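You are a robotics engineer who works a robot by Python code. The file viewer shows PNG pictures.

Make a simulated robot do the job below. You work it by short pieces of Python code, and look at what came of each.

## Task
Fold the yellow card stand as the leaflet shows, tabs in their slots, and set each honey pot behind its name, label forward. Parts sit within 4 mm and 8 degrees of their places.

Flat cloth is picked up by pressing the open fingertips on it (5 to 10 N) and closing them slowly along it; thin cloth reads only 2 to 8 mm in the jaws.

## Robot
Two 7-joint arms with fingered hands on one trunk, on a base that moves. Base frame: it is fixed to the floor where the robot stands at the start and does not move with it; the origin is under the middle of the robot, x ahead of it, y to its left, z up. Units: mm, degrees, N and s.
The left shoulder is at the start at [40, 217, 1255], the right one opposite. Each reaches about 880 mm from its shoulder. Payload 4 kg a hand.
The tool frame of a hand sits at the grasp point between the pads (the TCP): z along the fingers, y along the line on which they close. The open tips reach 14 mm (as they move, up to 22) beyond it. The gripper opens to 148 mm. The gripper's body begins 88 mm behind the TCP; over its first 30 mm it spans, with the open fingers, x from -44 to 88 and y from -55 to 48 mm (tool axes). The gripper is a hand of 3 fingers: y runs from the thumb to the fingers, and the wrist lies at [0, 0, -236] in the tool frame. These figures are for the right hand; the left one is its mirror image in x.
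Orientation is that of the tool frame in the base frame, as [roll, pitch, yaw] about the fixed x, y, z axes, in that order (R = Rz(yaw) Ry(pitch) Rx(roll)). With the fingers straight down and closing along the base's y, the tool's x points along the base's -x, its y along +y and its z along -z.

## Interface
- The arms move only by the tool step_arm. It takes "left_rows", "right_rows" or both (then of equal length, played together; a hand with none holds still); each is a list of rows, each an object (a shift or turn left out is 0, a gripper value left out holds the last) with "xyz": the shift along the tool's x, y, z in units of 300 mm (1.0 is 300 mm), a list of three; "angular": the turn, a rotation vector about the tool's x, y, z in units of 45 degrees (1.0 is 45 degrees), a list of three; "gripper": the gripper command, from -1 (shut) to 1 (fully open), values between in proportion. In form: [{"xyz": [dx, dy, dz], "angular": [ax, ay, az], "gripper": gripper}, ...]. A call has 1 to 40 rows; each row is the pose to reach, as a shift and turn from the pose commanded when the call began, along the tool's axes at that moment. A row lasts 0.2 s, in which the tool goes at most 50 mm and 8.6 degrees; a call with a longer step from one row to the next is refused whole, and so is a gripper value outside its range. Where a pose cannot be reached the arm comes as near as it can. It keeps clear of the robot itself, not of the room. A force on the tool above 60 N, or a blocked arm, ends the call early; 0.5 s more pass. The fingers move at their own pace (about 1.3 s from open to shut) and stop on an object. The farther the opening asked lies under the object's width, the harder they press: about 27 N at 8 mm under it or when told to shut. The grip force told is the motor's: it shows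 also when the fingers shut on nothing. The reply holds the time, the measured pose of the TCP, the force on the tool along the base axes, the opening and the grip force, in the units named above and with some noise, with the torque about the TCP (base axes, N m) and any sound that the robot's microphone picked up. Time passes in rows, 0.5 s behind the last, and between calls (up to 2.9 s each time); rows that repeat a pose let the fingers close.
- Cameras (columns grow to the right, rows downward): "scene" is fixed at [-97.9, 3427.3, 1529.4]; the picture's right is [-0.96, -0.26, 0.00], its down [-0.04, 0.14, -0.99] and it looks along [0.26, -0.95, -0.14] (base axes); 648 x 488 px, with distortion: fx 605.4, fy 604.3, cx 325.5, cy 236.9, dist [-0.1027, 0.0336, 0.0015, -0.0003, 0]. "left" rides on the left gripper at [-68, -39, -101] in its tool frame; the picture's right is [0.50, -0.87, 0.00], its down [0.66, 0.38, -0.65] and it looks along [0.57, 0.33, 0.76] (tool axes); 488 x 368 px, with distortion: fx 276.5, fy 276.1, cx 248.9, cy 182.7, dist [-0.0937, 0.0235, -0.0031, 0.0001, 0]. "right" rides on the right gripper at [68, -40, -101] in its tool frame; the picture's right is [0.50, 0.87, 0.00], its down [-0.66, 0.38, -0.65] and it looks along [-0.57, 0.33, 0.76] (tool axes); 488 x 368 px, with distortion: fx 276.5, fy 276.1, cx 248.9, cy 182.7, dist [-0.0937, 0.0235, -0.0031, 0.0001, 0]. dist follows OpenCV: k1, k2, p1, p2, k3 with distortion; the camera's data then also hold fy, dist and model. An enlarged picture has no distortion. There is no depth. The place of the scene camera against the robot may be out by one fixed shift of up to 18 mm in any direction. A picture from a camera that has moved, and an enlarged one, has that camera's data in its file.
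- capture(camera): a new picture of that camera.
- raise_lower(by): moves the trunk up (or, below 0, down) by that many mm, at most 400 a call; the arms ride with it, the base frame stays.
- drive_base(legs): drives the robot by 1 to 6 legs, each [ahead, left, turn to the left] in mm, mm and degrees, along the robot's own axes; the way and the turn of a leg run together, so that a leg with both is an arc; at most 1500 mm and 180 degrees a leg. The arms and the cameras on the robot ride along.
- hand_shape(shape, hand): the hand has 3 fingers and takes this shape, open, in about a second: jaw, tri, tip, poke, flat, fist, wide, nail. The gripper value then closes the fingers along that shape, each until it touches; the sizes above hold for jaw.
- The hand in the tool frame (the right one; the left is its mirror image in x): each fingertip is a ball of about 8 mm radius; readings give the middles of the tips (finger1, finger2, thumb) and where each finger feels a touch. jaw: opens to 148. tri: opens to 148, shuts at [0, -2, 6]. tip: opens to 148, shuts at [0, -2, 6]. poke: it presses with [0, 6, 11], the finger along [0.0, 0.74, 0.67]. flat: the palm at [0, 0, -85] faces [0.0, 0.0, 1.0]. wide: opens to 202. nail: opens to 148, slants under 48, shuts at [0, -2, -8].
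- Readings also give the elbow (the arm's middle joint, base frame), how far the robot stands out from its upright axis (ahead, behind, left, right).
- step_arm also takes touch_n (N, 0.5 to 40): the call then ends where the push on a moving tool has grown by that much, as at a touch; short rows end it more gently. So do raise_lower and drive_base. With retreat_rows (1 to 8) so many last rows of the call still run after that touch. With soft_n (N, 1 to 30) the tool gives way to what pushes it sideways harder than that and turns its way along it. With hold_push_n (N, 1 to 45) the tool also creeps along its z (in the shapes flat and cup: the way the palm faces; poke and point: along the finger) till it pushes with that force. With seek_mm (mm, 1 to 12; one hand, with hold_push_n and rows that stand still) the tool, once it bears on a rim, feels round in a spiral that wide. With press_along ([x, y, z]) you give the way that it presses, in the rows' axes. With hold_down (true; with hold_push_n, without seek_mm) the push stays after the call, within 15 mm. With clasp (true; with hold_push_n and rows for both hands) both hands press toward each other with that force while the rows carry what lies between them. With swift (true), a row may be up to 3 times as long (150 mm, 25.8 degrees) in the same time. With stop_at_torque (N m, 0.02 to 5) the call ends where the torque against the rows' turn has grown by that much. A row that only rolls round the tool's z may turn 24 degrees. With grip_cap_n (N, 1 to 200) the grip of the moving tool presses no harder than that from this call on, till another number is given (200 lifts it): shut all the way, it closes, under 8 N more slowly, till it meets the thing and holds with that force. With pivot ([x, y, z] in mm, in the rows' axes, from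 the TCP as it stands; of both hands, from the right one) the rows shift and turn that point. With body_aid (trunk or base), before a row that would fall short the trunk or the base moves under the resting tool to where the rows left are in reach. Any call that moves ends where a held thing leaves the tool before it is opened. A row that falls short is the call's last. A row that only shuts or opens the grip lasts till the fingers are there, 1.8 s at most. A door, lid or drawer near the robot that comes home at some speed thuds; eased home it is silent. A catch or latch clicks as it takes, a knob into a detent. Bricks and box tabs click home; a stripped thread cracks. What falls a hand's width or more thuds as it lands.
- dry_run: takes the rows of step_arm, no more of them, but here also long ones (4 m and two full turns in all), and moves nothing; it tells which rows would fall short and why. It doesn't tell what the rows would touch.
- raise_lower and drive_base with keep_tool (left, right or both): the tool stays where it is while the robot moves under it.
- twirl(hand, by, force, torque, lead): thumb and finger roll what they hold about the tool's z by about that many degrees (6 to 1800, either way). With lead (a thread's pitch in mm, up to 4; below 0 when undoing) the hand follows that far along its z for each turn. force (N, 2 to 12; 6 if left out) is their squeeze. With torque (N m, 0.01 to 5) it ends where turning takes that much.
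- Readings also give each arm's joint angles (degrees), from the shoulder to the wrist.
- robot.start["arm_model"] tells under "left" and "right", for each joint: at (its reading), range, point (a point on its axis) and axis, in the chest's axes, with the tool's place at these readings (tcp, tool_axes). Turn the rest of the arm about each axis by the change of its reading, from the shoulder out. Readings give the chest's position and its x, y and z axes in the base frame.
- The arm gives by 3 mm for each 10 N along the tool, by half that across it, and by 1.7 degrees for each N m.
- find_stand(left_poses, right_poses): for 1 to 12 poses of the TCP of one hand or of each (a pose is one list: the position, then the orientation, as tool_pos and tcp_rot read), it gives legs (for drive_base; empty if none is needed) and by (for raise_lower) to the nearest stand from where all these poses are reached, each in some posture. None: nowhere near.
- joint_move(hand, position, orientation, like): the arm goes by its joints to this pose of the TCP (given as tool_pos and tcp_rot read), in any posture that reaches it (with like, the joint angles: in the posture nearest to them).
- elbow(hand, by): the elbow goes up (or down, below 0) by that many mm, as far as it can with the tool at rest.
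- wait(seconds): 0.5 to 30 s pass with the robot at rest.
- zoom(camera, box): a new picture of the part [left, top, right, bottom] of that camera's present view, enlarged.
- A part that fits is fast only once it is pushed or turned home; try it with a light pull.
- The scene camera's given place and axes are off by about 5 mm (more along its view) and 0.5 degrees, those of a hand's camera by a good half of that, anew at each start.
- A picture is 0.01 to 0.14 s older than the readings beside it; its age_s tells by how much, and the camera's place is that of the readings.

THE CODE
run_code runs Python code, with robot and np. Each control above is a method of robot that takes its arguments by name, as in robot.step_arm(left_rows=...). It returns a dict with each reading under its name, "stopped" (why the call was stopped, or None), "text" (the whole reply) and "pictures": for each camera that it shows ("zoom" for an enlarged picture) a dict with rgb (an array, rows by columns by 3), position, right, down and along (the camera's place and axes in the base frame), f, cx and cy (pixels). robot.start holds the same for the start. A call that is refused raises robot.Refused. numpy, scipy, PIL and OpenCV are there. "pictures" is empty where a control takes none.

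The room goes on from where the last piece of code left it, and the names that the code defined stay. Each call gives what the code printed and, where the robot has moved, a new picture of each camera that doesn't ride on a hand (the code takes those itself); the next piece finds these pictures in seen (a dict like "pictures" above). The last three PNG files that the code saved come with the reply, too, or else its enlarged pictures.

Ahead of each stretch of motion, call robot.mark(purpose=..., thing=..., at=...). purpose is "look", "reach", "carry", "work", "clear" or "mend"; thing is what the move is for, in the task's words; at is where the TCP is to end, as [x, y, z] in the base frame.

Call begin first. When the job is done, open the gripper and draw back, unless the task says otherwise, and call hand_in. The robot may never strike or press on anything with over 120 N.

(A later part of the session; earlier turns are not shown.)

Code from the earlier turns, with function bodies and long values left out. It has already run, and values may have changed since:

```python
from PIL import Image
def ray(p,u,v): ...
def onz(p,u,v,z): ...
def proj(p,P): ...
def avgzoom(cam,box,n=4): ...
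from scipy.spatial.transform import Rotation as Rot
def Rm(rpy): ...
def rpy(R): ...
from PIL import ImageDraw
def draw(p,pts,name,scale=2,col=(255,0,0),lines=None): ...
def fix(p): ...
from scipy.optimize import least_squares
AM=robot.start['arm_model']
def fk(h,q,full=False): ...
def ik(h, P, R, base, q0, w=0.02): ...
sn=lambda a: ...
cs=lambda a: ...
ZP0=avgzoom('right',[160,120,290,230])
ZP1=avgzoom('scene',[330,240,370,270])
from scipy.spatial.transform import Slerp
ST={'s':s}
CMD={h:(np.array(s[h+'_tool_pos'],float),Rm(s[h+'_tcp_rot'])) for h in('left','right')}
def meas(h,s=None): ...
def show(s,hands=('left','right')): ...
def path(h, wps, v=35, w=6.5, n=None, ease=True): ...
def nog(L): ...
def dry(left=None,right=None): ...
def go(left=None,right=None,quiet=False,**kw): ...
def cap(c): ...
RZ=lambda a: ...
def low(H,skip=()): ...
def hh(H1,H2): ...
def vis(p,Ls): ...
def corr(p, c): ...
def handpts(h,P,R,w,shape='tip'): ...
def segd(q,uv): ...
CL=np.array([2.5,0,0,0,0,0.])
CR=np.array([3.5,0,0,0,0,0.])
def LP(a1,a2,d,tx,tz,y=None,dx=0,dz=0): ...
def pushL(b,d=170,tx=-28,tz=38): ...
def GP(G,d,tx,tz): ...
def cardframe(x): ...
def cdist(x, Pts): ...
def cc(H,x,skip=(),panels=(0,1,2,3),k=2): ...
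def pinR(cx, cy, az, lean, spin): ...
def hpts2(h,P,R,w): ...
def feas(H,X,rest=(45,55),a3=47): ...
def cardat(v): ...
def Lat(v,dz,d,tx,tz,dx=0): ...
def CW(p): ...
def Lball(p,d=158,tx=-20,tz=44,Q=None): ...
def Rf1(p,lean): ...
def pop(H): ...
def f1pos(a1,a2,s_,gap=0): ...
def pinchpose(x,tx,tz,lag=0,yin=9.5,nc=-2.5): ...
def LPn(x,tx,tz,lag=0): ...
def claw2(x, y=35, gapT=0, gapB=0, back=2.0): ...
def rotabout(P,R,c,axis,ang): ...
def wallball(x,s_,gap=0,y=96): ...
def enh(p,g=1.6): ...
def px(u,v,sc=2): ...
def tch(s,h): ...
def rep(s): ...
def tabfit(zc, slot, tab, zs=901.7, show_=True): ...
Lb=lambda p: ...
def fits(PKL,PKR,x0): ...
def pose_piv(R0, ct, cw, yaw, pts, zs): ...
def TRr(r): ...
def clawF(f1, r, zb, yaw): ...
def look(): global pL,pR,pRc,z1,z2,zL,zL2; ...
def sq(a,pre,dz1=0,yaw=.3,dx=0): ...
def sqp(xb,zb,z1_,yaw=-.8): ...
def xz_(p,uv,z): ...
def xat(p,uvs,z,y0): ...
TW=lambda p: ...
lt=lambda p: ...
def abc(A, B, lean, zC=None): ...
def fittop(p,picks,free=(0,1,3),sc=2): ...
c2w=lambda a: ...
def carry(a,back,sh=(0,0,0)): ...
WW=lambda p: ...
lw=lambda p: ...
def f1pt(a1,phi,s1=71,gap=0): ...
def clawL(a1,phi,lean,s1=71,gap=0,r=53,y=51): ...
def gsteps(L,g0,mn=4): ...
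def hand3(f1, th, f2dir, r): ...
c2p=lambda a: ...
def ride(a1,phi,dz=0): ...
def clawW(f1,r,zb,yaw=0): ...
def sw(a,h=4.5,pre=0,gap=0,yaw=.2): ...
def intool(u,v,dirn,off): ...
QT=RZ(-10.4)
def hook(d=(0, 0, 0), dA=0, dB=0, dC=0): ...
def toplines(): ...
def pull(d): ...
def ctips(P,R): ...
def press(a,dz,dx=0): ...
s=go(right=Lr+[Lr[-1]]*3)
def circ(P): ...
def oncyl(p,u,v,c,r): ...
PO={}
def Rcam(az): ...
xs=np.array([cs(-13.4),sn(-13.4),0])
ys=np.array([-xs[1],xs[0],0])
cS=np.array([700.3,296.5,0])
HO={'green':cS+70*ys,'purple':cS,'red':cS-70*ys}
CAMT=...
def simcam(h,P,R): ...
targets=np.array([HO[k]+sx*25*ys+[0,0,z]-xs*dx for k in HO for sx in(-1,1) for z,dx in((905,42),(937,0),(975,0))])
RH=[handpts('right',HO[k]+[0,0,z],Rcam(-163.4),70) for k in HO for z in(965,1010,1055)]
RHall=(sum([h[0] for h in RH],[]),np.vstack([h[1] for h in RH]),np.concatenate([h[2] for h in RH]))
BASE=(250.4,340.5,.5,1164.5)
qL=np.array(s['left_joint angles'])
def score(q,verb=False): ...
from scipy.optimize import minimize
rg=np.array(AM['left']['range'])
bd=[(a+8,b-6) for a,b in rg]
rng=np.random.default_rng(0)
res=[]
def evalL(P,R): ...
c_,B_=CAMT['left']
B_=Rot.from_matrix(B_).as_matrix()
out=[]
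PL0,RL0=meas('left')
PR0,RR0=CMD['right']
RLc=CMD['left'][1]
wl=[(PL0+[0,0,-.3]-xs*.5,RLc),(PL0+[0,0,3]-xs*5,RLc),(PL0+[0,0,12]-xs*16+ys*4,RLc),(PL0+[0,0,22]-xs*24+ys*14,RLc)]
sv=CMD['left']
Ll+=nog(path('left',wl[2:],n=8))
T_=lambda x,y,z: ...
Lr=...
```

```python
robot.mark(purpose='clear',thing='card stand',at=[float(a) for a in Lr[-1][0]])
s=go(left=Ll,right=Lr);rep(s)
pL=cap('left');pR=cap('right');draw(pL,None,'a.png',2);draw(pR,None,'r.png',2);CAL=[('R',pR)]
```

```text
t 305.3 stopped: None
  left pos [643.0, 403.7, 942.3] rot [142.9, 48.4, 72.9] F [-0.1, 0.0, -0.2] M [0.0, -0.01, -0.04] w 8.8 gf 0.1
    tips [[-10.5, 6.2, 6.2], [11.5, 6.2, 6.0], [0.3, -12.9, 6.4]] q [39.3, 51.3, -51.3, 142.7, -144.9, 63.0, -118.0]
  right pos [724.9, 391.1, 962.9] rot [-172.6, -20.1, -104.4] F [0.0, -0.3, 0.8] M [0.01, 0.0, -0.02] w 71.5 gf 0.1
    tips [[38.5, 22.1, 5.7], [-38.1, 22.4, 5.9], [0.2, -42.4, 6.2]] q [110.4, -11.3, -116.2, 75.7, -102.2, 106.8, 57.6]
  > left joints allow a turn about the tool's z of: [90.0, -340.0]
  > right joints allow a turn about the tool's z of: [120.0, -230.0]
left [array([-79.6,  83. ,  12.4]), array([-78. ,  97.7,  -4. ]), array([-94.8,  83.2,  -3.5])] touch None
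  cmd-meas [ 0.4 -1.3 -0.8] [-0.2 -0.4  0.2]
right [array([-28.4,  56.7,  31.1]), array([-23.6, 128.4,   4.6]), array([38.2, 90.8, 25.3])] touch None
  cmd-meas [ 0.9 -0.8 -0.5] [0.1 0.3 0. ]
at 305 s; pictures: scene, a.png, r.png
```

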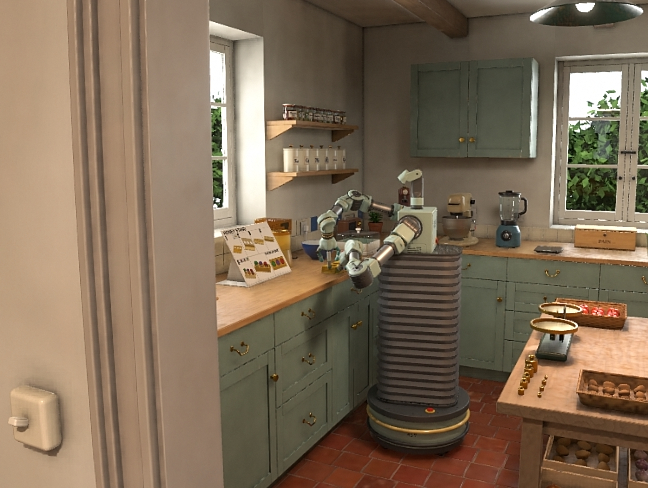

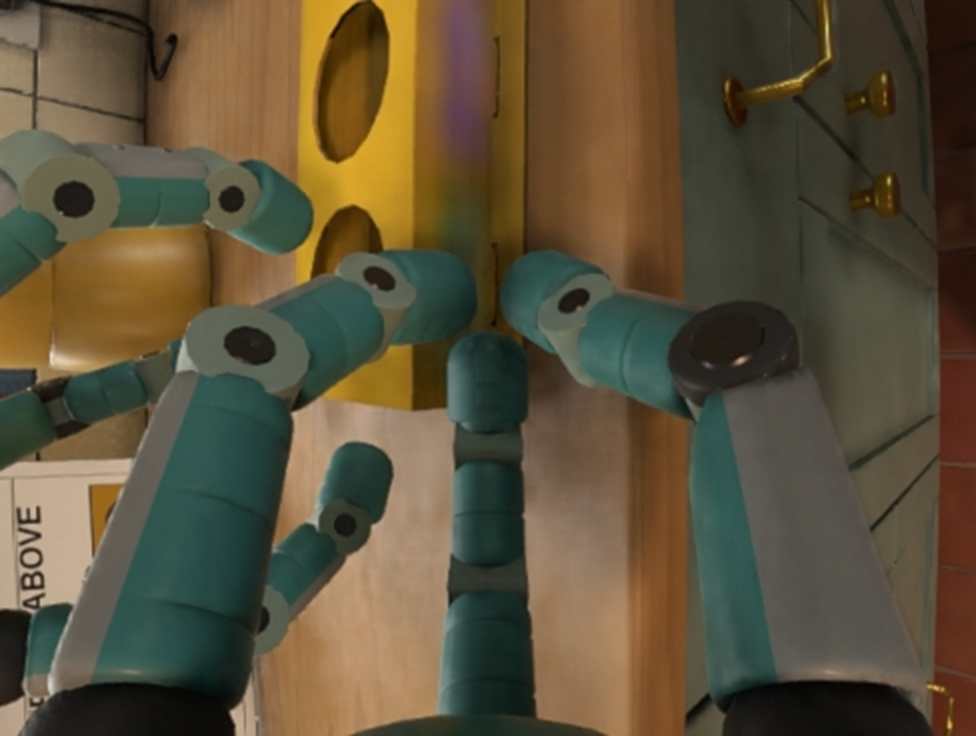

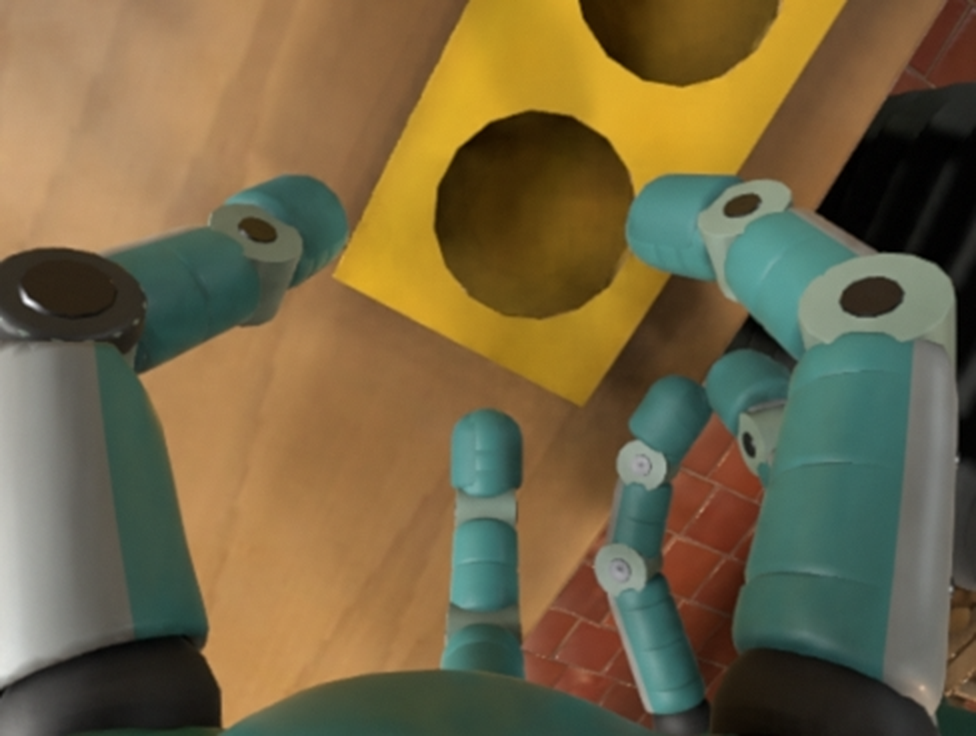

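```python
robot.mark(purpose='clear',thing='card stand',at=[725.,391.,1093.])
s=robot.raise_lower(by=130);ST['s']=s;show(s);print(s['text'].split('trunk travel')[1])
for h in CMD: CMD[h]=(CMD[h][0]+[0,0,130],CMD[h][1]);print(h,(CMD[h][0]-meas(h)[0]).round(1))
pL=cap('left');pR=cap('right');draw(pL,None,'a.png',2);draw(corr(pR,CR),None,'r.png',2);CAL.append(('R',pR))
zS=avgzoom('scene',[270,215,390,305],3);draw(zS,None,'b.png',2)
```

```text
t 307.6 stopped: None
  left pos [643.5, 404.4, 1072.1] rot [142.9, 48.4, 73.0] F [-0.4, -0.7, -0.3] M [0.0, -0.01, 0.0] w 8.8 gf 0.2
    tips [[-10.5, 6.2, 6.2], [11.5, 6.2, 6.0], [0.3, -12.9, 6.4]] q [39.2, 51.2, -51.4, 142.7, -145.1, 63.0, -117.9]
  right pos [725.0, 391.8, 1093.5] rot [-172.6, -20.2, -104.4] F [0.6, -0.1, -1.0] M [0.01, -0.01, -0.02] w 71.5 gf 0.1
    tips [[38.5, 22.1, 5.7], [-38.1, 22.4, 5.9], [0.2, -42.4, 6.2]] q [110.1, -11.2, -116.0, 75.6, -102.7, 107.1, 57.5]
 left (down, up): [-467.0, 39.0]
robot x, y, heading: [250.4, 340.5, 0.5]
stands out: [554.0, 276.0, 565.0, 279.0]
chest position: [254.3, 344.2, 1297.1]
chest axes: [[1.0, 0.0077, -0.0043], [-0.0077, 1.0, -0.0019], [0.0043, 0.002, 1.0]]
left [-0.1 -2.  -0.6]
right [ 0.8 -1.5 -1.1]
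at 308 s; pictures: scene, a.png, r.png, b.png
```

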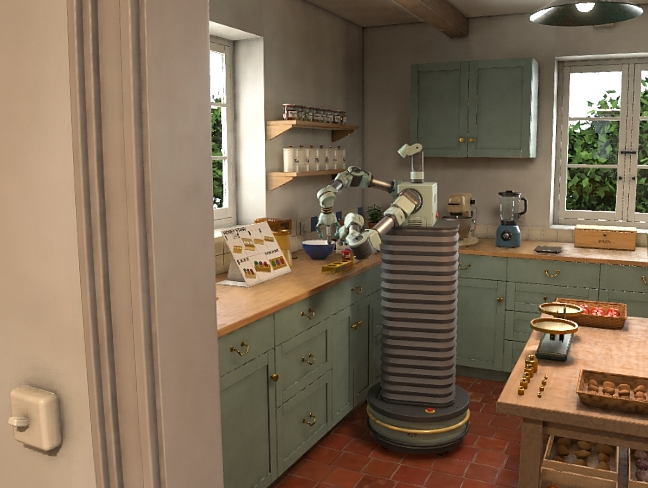

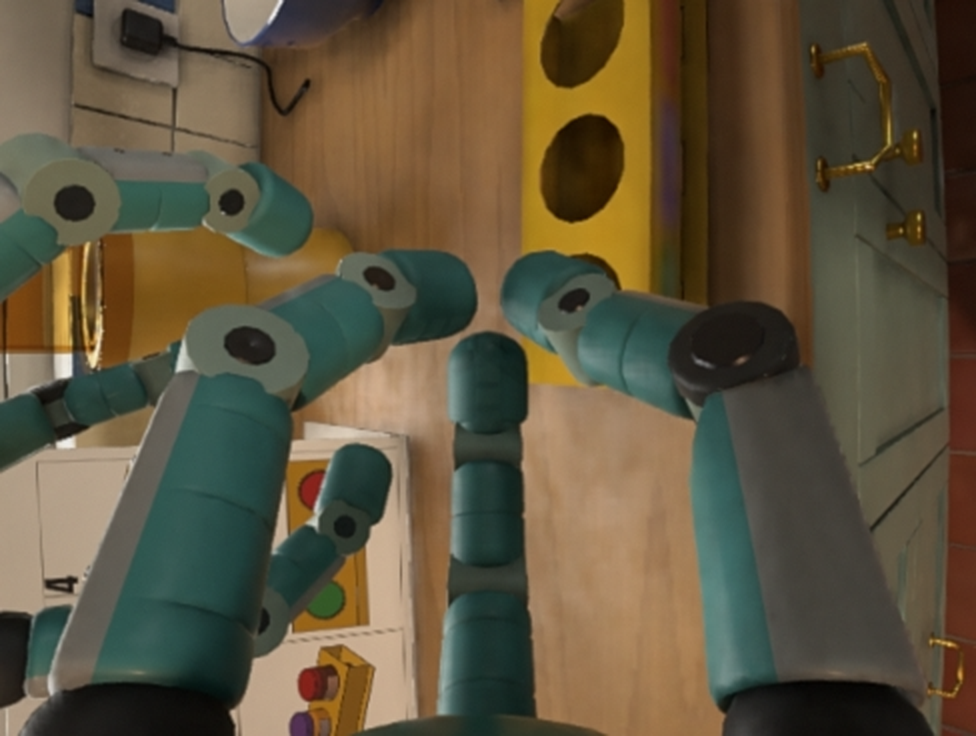

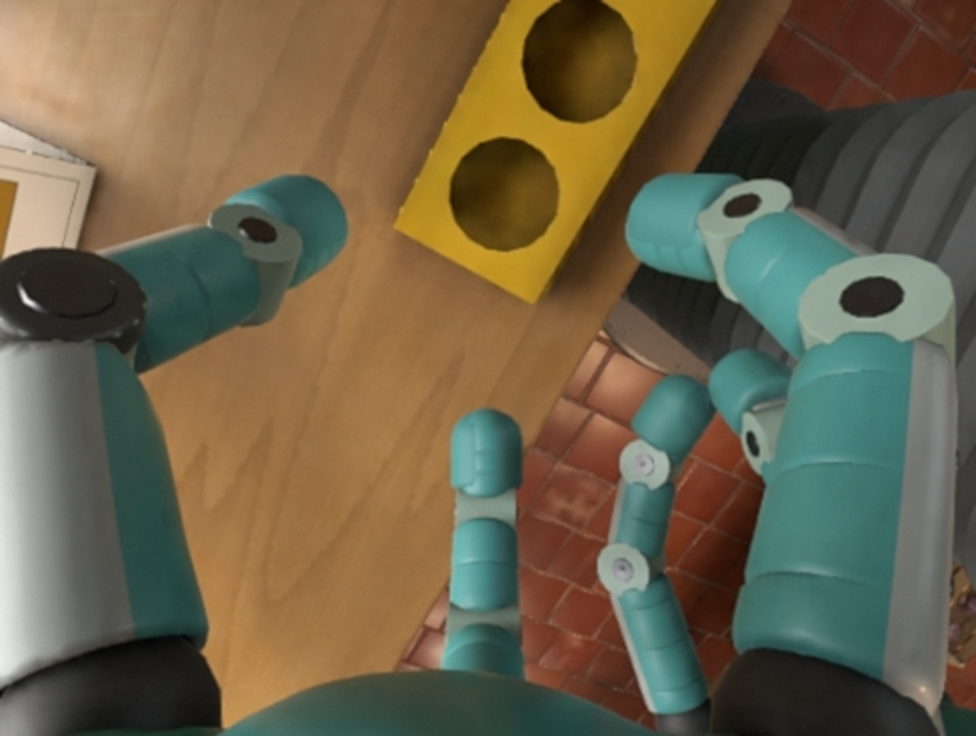

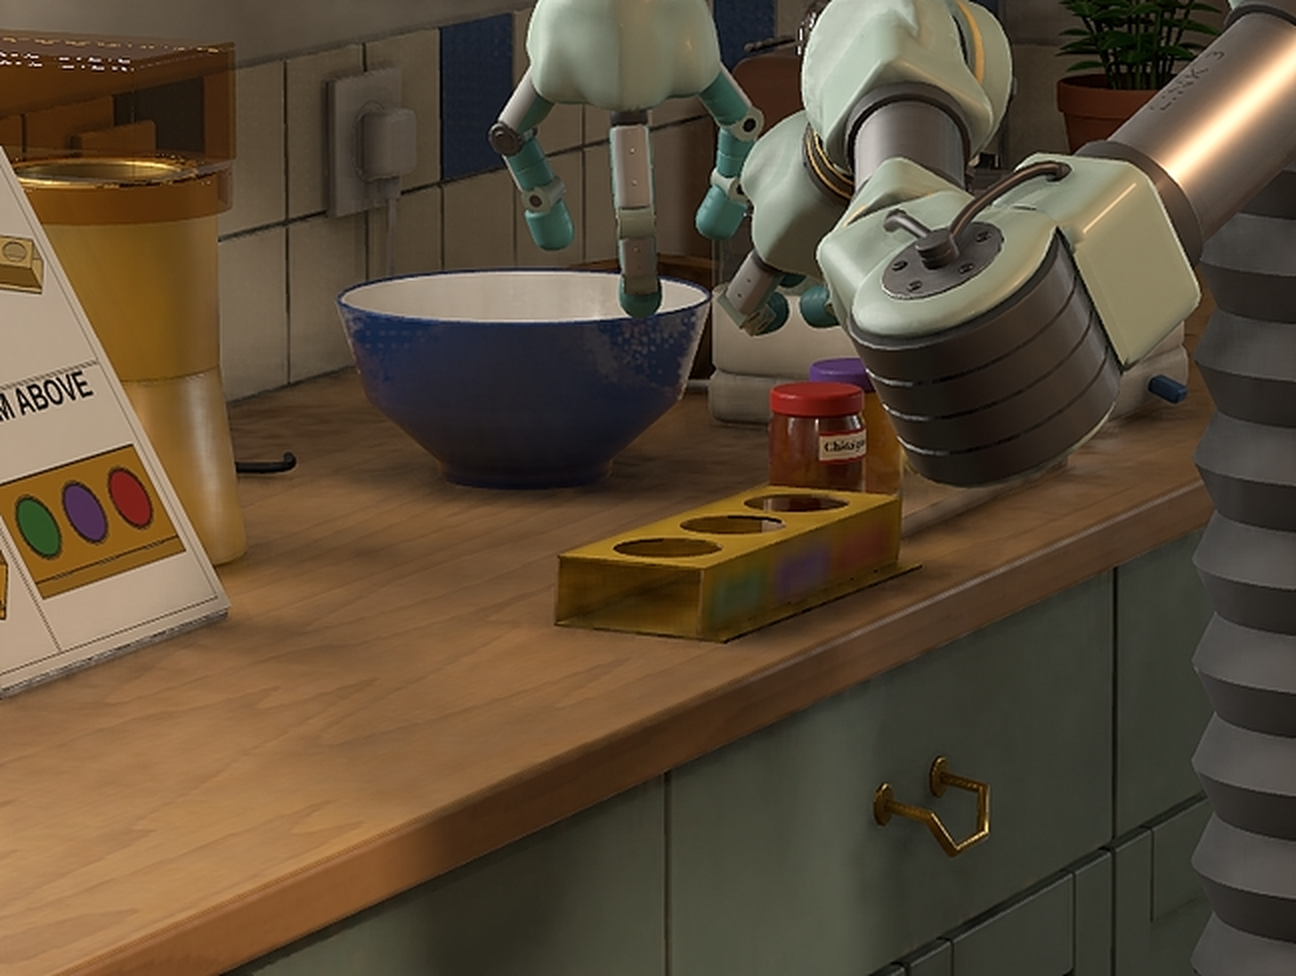

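```python
from scipy.ndimage import map_coordinates,gaussian_filter
ang16=np.radians(np.arange(17)*22.5+11.25)
def standcurves(v,rh=27.5):
    # v: top middle x,y,z,yaw
    Q=RZ(v[3]);W=lambda a:np.array(v[:3])+np.array(a,float)@Q.T;C={}
    for k,y in(('R',-70),('M',0),('L',70)):
        V=np.stack([rh*np.cos(ang16),y+rh*np.sin(ang16),0*ang16],1);C['h'+k]=W(np.vstack([np.linspace(V[i],V[i+1],3,endpoint=False) for i in range(16)]+[V[:1]]))
    C['c3']=W(np.linspace((-41,-110,0),(-41,110,0),45));C['c2']=W(np.linspace((41,-110,0),(41,110,0),45))
    C['tL']=W(np.linspace((-41,110,0),(41,110,0),17));C['tR']=W(np.linspace((-41,-110,0),(41,-110,0),17));return C
def edges(p,L,chan,n=6,thr=3,sign=0,sg=.8):
    im=gaussian_filter(chan(p['rgb'].astype(float)),sg);d=np.array(L)-p['position'];ok=(d@p['along'])/np.linalg.norm(d,axis=1)>.62
    q=proj(p,L);t=np.gradient(q,axis=0);t/=np.linalg.norm(t,axis=1)[:,None]+1e-9;nr=np.stack([-t[:,1],t[:,0]],1);s_=np.arange(-n,n+.01,.25);out=[];H,W=im.shape
    for a,b,k in zip(q,nr,ok):
        X=a+s_[:,None]*b
        if not k or X.min()<1 or X[:,0].max()>W-2 or X[:,1].max()>H-2: continue
        g=np.gradient(map_coordinates(im,[X[:,1],X[:,0]],order=3))*4;g=np.abs(g) if sign==0 else g*sign;i=g.argmax()
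        if g[i]>thr and 1<i<len(g)-2: out.append(X[i])
    return np.array(out).reshape(-1,2)
YEL=lambda a:(a[...,0]+a[...,1])/2-a[...,2]*.8
def over(p,lines,pts,name,sc=2):
    draw(p,None,name,sc,lines=vis(p,lines));im=Image.open(name);d=ImageDraw.Draw(im)
    for u,v in pts: d.ellipse([(u+.5)*sc-1.5,(v+.5)*sc-1.5,(u+.5)*sc+1.5,(v+.5)*sc+1.5],fill=(255,0,0))
    im.save(name)
SV=np.array([700.3,296.5,937,-13.4])
zR1=avgzoom('right',[180,0,380,160],3)
for nm,p in(('a.png',CAL[0][1]),('b.png',zR1)):
    pc=corr(p,CR);C=standcurves(SV);over(pc,list(C.values()),[],nm)
zL1=avgzoom('left',[220,0,420,200],3);over(corr(zL1,CL),list(standcurves(SV).values()),[],'r.png')
```

```text
at 308 s; pictures: a.png, b.png, r.png
```

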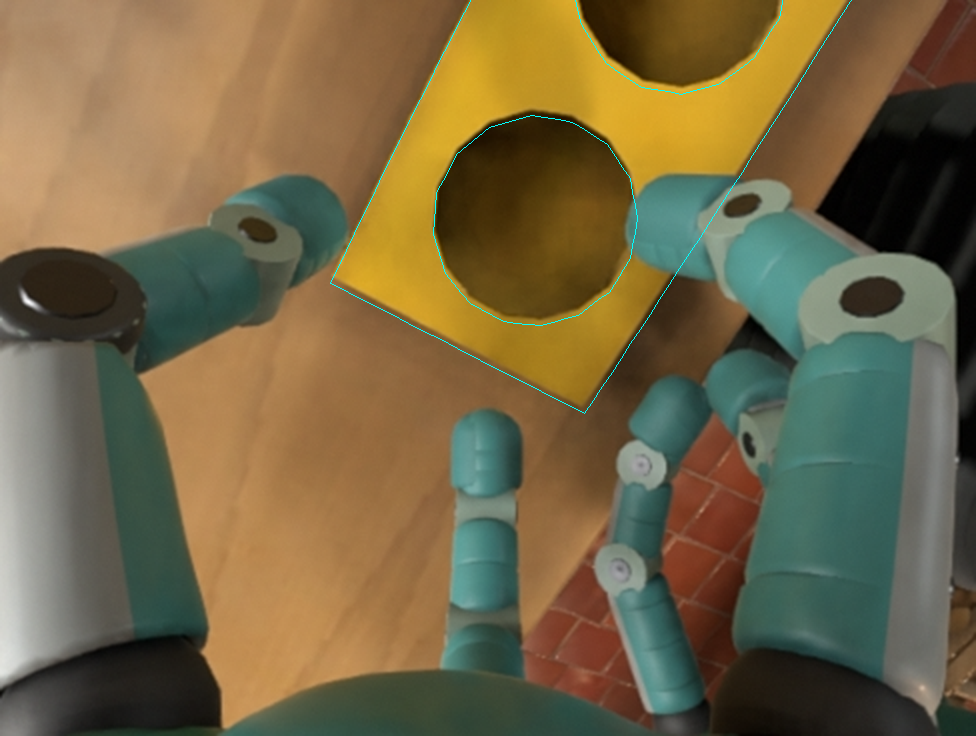

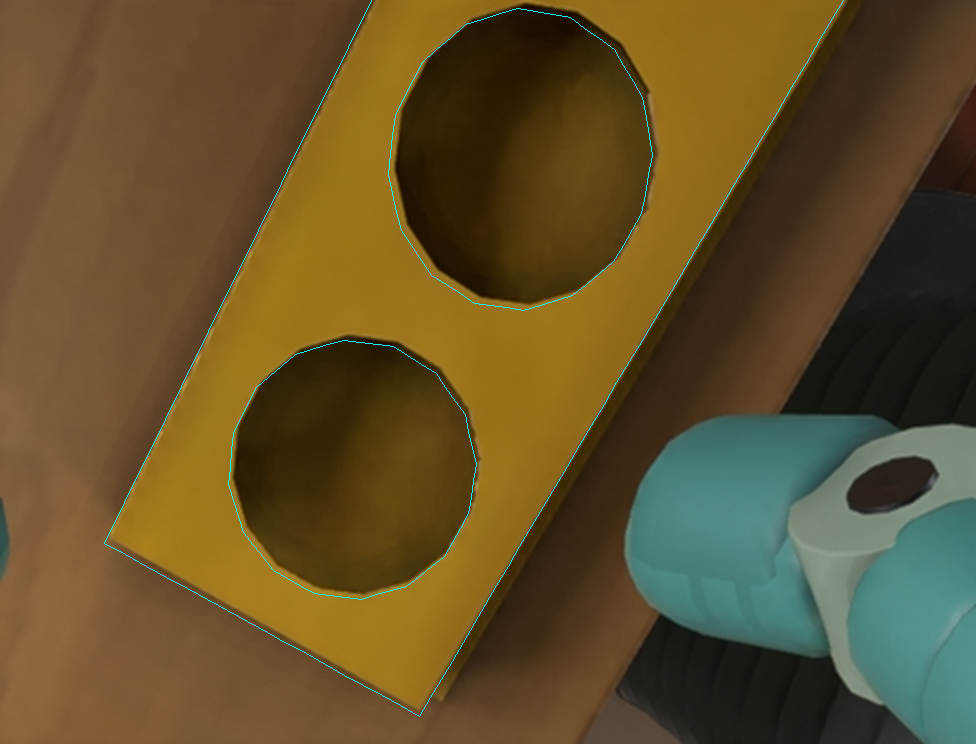

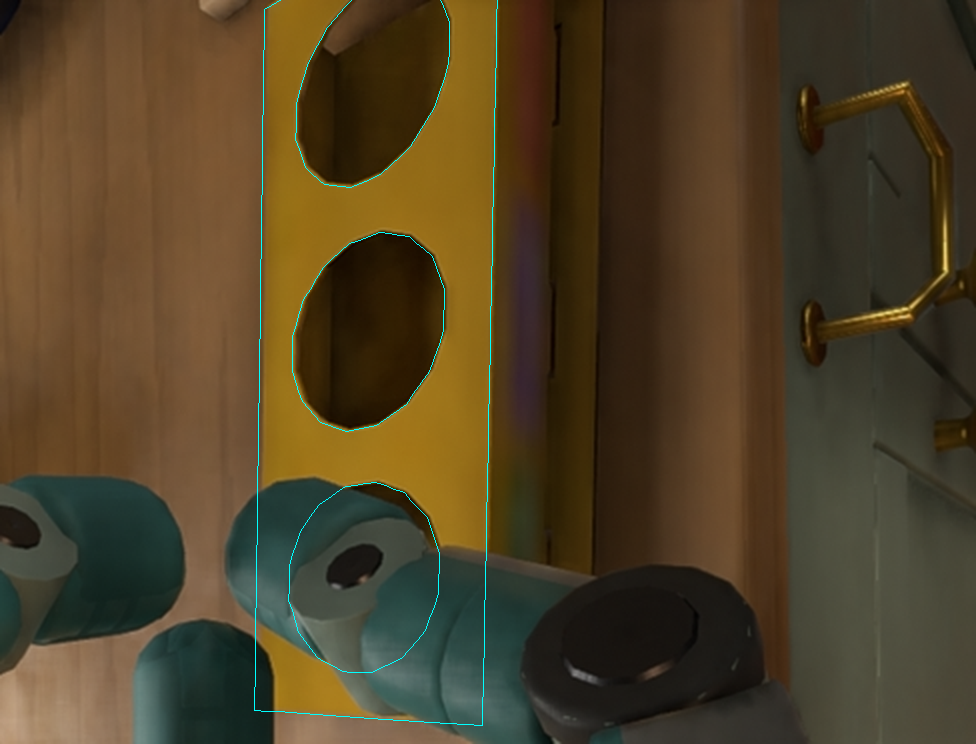

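```python
zp1=fix(ZP1)
for a in((235,458),(1150,515),(1290,478)): print(onz(zp1,*px(*a),900).round(0))
p0=robot.start['pictures'];print(p0.keys())
draw(corr(p0['right'],CR),[[665,-57,971],[627,-126,1068],[627,-160,900],[700,-160,900],[780,-160,900]],'a.png',2)
q=dict(p0['scene']);im=Image.fromarray(q['rgb']).crop((280,190,400,280)).resize((1200,900),Image.LANCZOS);im.save('b.png')
```

```text
[ 830. -172.  900.]
[ 630. -155.  900.]
[ 610. -207.  900.]
dict_keys(['scene', 'right', 'left'])
at 308 s; pictures: a.png, b.png
```

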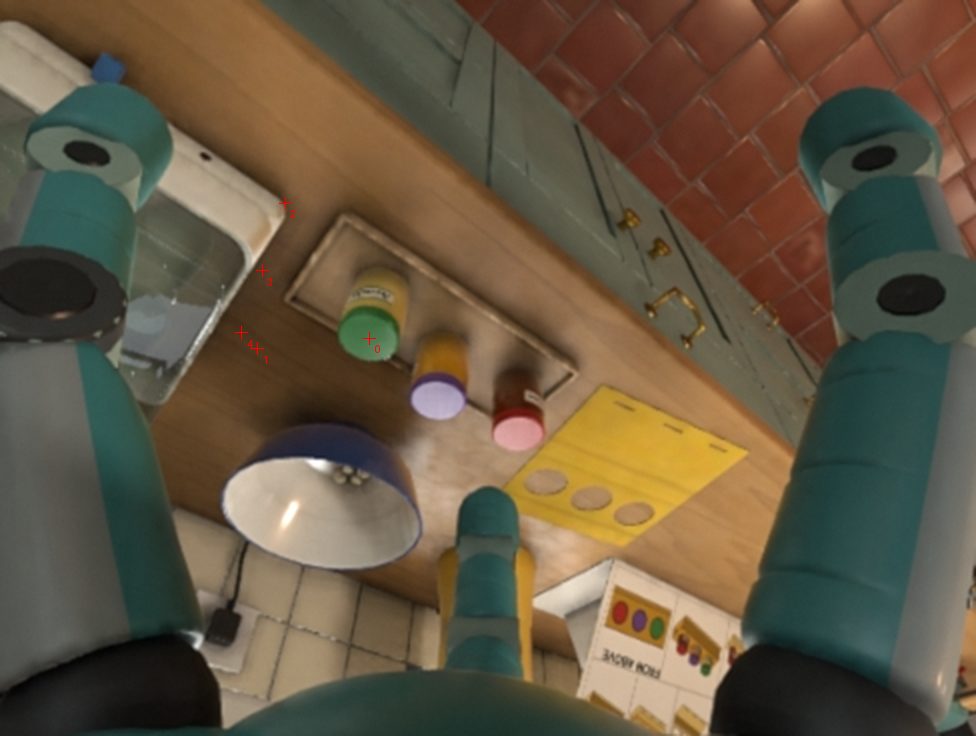

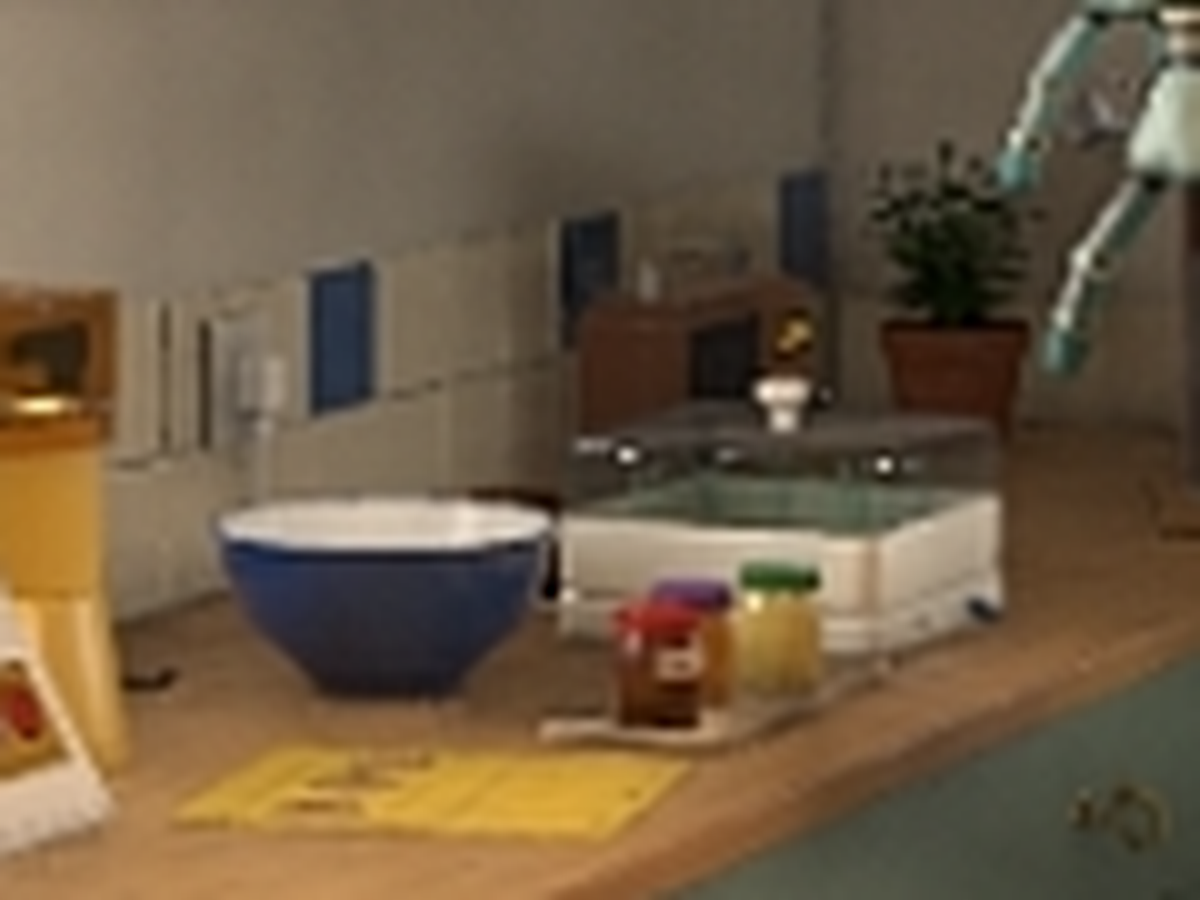

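```python
BASE=(250.4,340.5,.5,1297)
def Lview(off,el,d,dv,roll):
    a=off-13.4;v=np.array([cs(a)*cs(el),sn(a)*cs(el),-sn(el)]);C=cS+[0,0,940]-d*v
    dn=np.cross(v,[0,0,-1.]);dn/=np.linalg.norm(dn);dn=dn if dn[1]>0 else -dn;dn=Rot.from_rotvec(v*np.radians(roll)).apply(dn);rt=np.cross(dn,v)
    R=np.stack([rt,dn,v],1)@Rot.from_rotvec([-np.radians(dv),0,0]).as_matrix()@B_.T;return C-R@c_,R
qL=np.array(s['left_joint angles'])
for a in((-20,22,330,12,-30),(-20,25,330,10,-20),(-20,25,330,12,-30),(-22,28,330,10,-25),(-25,25,330,12,-25)):
    P,R=Lview(*a);q,e,el=ik('left',P,R,BASE,qL,w=.02);print(a,P.round(0),np.round(evalL(P,R)),q.round(0),round(e,1),el.round(0))
PLv,RLv=Lview(-20,25,330,12,-30)
HG=np.r_[PO['green'],1008];RG=Rcam(-119)
Rmid=Slerp([0,1],Rot.from_matrix([CMD['right'][1],RG]))(.6).as_matrix()
Lr=nog(path('right',[(np.array([690,130,1075.]),Rmid),(HG+[2,12,22],RG),(HG,RG)],v=36,w=6));n=len(Lr)
Ll=gsteps(path('left',[(PLv,RLv,148)],n=n),8);print(n)
print(min(hh(handpts('left',a[0],a[1],8+140*(i+1)/n),handpts('right',b[0],b[1],72))[0] for i,(a,b) in enumerate(zip(Ll,Lr))))
dry(left=Ll,right=Lr)
```

```text
(-20, 22, 330, 12, -30) [ 549.  417. 1007.] [  0.   0.  73.  48. -20.  22. 330.] [ -11.   55.  -41.  137. -148.    4. -119.] 0.0 [ 266.  842. 1071.]
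(-20, 25, 330, 10, -20) [ 553.  412. 1021.] [  0.   0.  58.  69. -20.  25. 330.] [   0.   59.  -47.  141. -152.   14. -119.] 0.0 [ 308.  858. 1091.]
(-20, 25, 330, 12, -30) [ 552.  415. 1017.] [  0.   0.  66.  57. -20.  25. 330.] [ -11.   54.  -38.  140. -150.   13. -117.] 0.0 [ 269.  841. 1069.]
(-22, 28, 330, 10, -25) [ 560.  414. 1029.] [  0.   0.  54.  72. -22.  28. 330.] [   3.   60.  -47.  141. -147.   15. -117.] 0.2 [ 320.  862. 1099.]
(-25, 25, 330, 12, -25) [ 564.  428. 1018.] [  0.   0.  61.  63. -25.  25. 330.] [   9.   64.  -56.  136. -143.    3. -116.] 0.0 [ 332.  875. 1123.]
16
43.2
left hand would fall short: row 5, 6, 7, 8, 9, 10 (row 5: joint 4 at its end (1 is at the shoulder); short by 8.0 mm and 2.0 degrees; another posture of the arm reaches the last pose; with body_aid the robot looks for a place from which the rows are in reach)
left fingertips at the last pose, as now bent (base frame): [[557.0, 411.0, 1030.0], [562.0, 418.0, 1011.0], [544.0, 406.0, 1014.0]]
right fingertips at the last pose, as now bent (base frame): [[621.0, -56.0, 1002.0], [687.0, -18.0, 1002.0], [687.0, -93.0, 1002.0]]
at 308 s; pictures: scene
```

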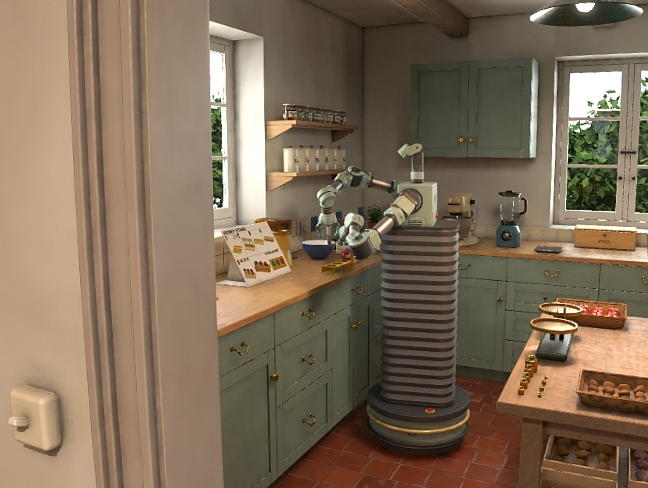

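```python
PLv,RLv=Lview(-20,22,330,12,-30)
Rm_=Slerp([0,1],Rot.from_matrix([CMD['left'][1],RLv]))(.5).as_matrix()
Ll=gsteps(path('left',[(np.array([612,414,1024.]),Rm_,60),(PLv,RLv,148)],n=n),8)
g=8
for a,b in zip(Ll,Lr):
    g=a[2] or g;H=handpts('left',a[0],a[1],g);print(round(g),hh(H,handpts('right',b[0],b[1],72))[0],low(H)[0][1],round(float((H[1][:,0]+H[2]).max())),end=' | ')
print();dry(left=Ll,right=Lr)
```

```text
15 44.6 144.1 662 | 22 48.4 134.1 660 | 30 56.6 123.7 658 | 38 73.4 113.2 655 | 47 96.4 103.2 652 | 57 123.5 94.6 649 | 67 153.5 88.0 646 | 78 186.5 81.6 642 | 89 221.2 75.5 639 | 99 258.2 69.8 635 | 109 295.4 64.7 631 | 118 329.8 60.3 628 | 126 359.7 56.5 624 | 134 384.6 53.3 621 | 141 404.4 50.6 618 | 148 418.5 48.2 615 | 
every row is in reach
left fingertips at the last pose, as now bent (base frame): [[553.0, 414.0, 1020.0], [559.0, 420.0, 1001.0], [541.0, 408.0, 1004.0]]
right fingertips at the last pose, as now bent (base frame): [[621.0, -56.0, 1002.0], [687.0, -18.0, 1002.0], [687.0, -93.0, 1002.0]]
at 308 s; pictures: scene
```

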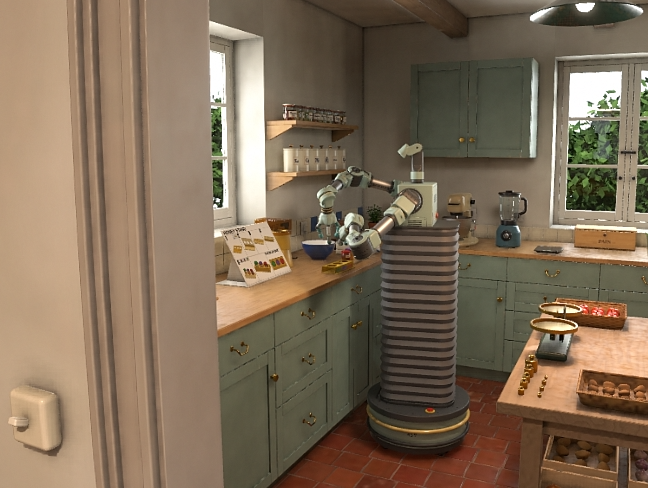

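```python
robot.mark(purpose='reach',thing='honey pot Acacia (green)',at=[float(a) for a in HG])
s=go(left=Ll,right=Lr);print(s['left_elbow'],s['right_elbow'],s['chest position'] if 'chest position' in s else '')
pL=cap('left');pR=cap('right');draw(pL,None,'a.png',2);draw(corr(pR,CR),[np.r_[PO[k],971] for k in PO],'r.png',2)
zG=avgzoom('right',[160,30,340,200],3);draw(zG,None,'b.png',2)
```

```text
t 312.2 stopped: None
  left pos [549.5, 417.1, 1009.6] rot [106.4, 65.5, 46.9] F [0.0, 0.6, -0.1] M [0.0, 0.01, 0.01] w 147.2 gf 0.1
    tips [[-71.1, 41.2, 4.9], [70.2, 41.3, 6.5], [-0.5, -81.7, 6.4]] q [-12.4, 53.8, -37.9, 137.8, -141.8, 7.0, -126.4]
  right pos [666.5, -54.2, 1010.0] rot [179.9, 0.3, -149.2] F [-0.4, -0.1, -0.4] M [0.03, 0.01, -0.01] w 71.5 gf 0.1
    tips [[38.5, 22.1, 5.7], [-38.1, 22.4, 5.9], [0.2, -42.4, 6.2]] q [107.4, 69.5, -122.1, 111.8, -115.4, 86.4, 75.1]
  > left joints allow a turn about the tool's z of: [70.0, -360.0]
  > right joints allow a turn about the tool's z of: [100.0, -250.0]
[261.0, 843.2, 1067.5] [440.8, -204.3, 1326.2] [250.6, 339.8, 1297.2]
at 312 s; pictures: scene, a.png, r.png, b.png
```

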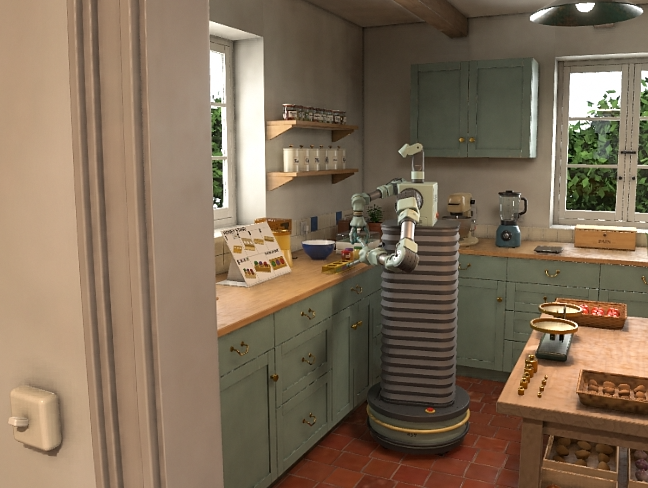

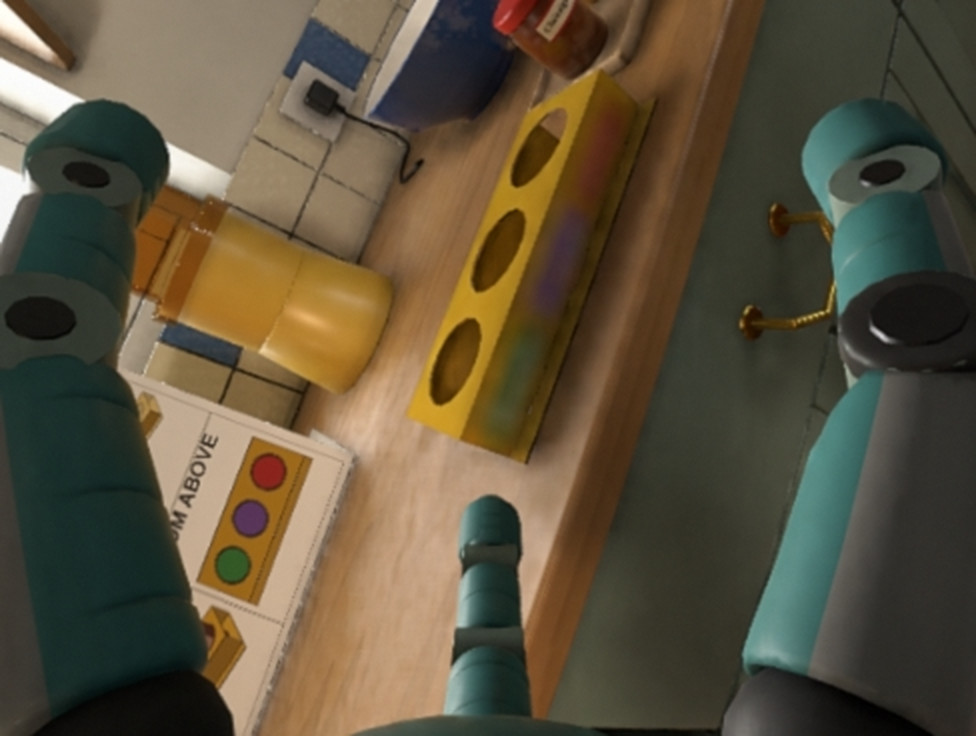

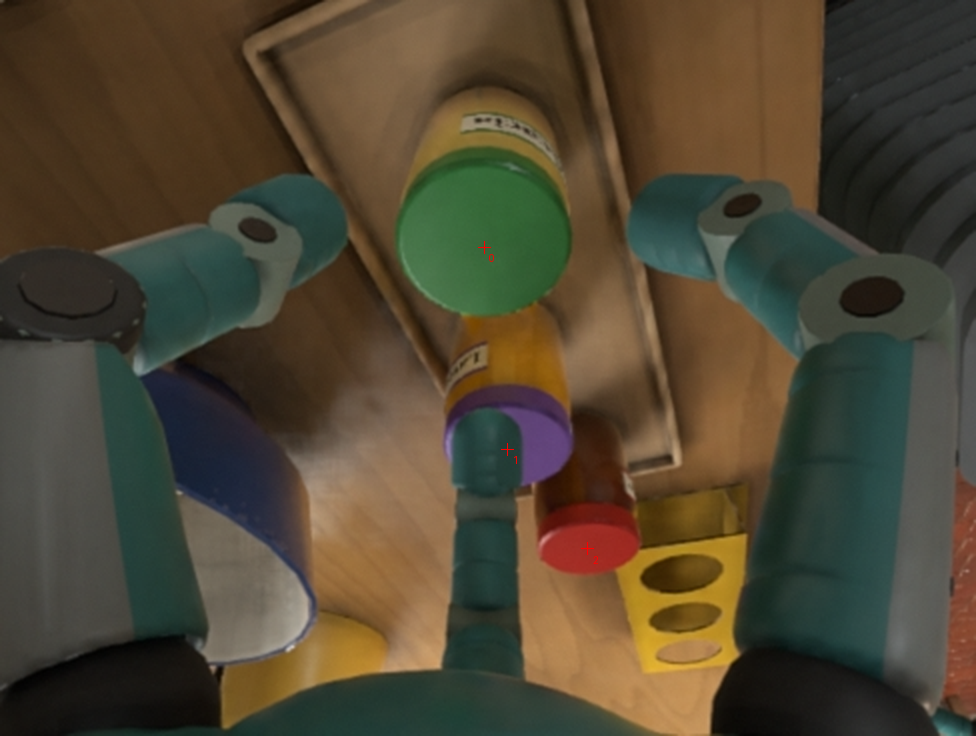

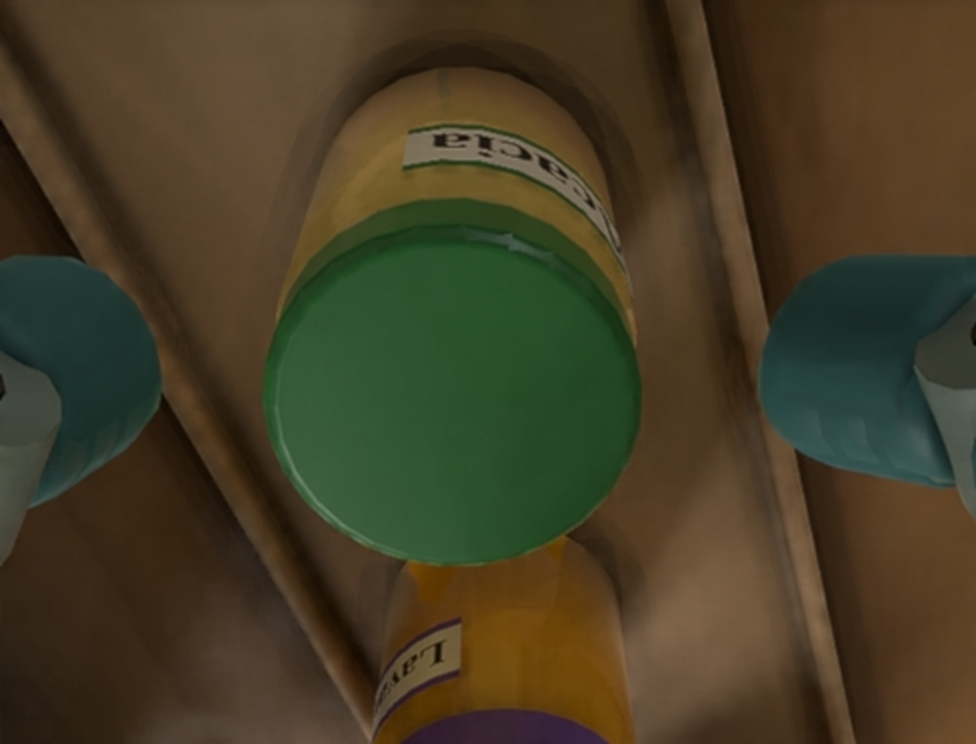

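```python
zF=avgzoom('left',[190,20,350,240],3);im=Image.fromarray(enh(zF,1.3)['rgb']).resize((zF['rgb'].shape[1]*2,zF['rgb'].shape[0]*2),Image.LANCZOS).rotate(-68,expand=True);im.save('a.png')
def potres(p,v,picks,sc=2):
    # v: x,y,ztop,rl,rb,hl,H ; picks: (kind,u,v); residuals in mm
    x,y,zt,rl,rb,hl,H=v;r=[]
    for k,u,w in picks:
        o,d=ray(p,*px(u,w,sc))
        if k in('side','lside'):
            n=np.array([-d[1],d[0]]);n/=np.linalg.norm(n);r.append(abs((np.array([x,y])-o[:2])@n)-(rb if k=='side' else rl))
        else:
            z,rr={'top':(zt-.8,rl-.3),'low':(zt-hl,rl),'bot':(zt-H+2.5,rb-.5)}[k];a=np.radians(np.arange(0,361,3));Pn=np.stack([x+rr*np.cos(a),y+rr*np.sin(a),z+0*a],1)
            r.append(segd(proj(p,Pn),px(u,w,sc))*np.linalg.norm(np.array([x,y,z])-o)/p['f'])
    return np.array(r)
pkG=[('top',*a) for a in((263,390),(275,460),(320,520),(385,556),(450,566),(520,555),(585,518),(628,455),(641,390))]+[('low',*a) for a in((455,197),(385,209),(525,211),(325,243),(580,245))]+[('side',*a) for a in((300,235),(318,178),(621,235),(608,175))]+[('bot',*a) for a in((460,66),(400,80),(520,79))]
pk0=[('top',*a) for a in((113,318),(150,381),(222,407),(290,388),(323,340))]+[('low',*a) for a in((205,223),(160,235),(270,238))]+[('side',*a) for a in((145,212),(133,245),(346,230),(352,190))]+[('bot',*a) for a in((255,95),(205,105),(310,112))]
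def fpot(views,v0,free,extra=None):
    def f(y):
        v=np.array(v0,float);v[list(free)]=y;return np.concatenate([potres(p,v,pk) for p,pk in views])
    o=least_squares(f,np.array(v0,float)[list(free)]);v=np.array(v0,float);v[list(free)]=o.x;return v,o.fun
V0=[665,-57,971,24.6,25.3,11.7,67.5]
for nm,vw in(('hover',[(corr(zG,CR),pkG)]),('start',[(corr(ZP0,CR),pk0)]),('both',[(corr(zG,CR),pkG),(corr(ZP0,CR),pk0)])):
    for fr in((0,1),(0,1,2),(0,1,2,3,4,5,6)):
        if len(fr)>3 and nm!='both': continue
        v,r=fpot(vw,V0,fr);print(nm,v.round(1),np.sqrt((r**2).mean()).round(2))
over(corr(zF,CL),list(standcurves(SV).values()),[],'b.png')
```

```text
hover [664.7 -57.7 971.   24.6  25.3  11.7  67.5] 0.97
hover [663.8 -59.2 975.8  24.6  25.3  11.7  67.5] 0.51
start [665.4 -57.4 971.   24.6  25.3  11.7  67.5] 0.99
start [662.  -57.9 975.6  24.6  25.3  11.7  67.5] 0.92
both [664.9 -57.6 971.   24.6  25.3  11.7  67.5] 1.01
both [664.1 -58.1 973.4  24.6  25.3  11.7  67.5] 0.86
both [664.5 -57.9 972.   25.3  25.4   8.1  70. ] 0.51
at 312 s; pictures: a.png, b.png
```

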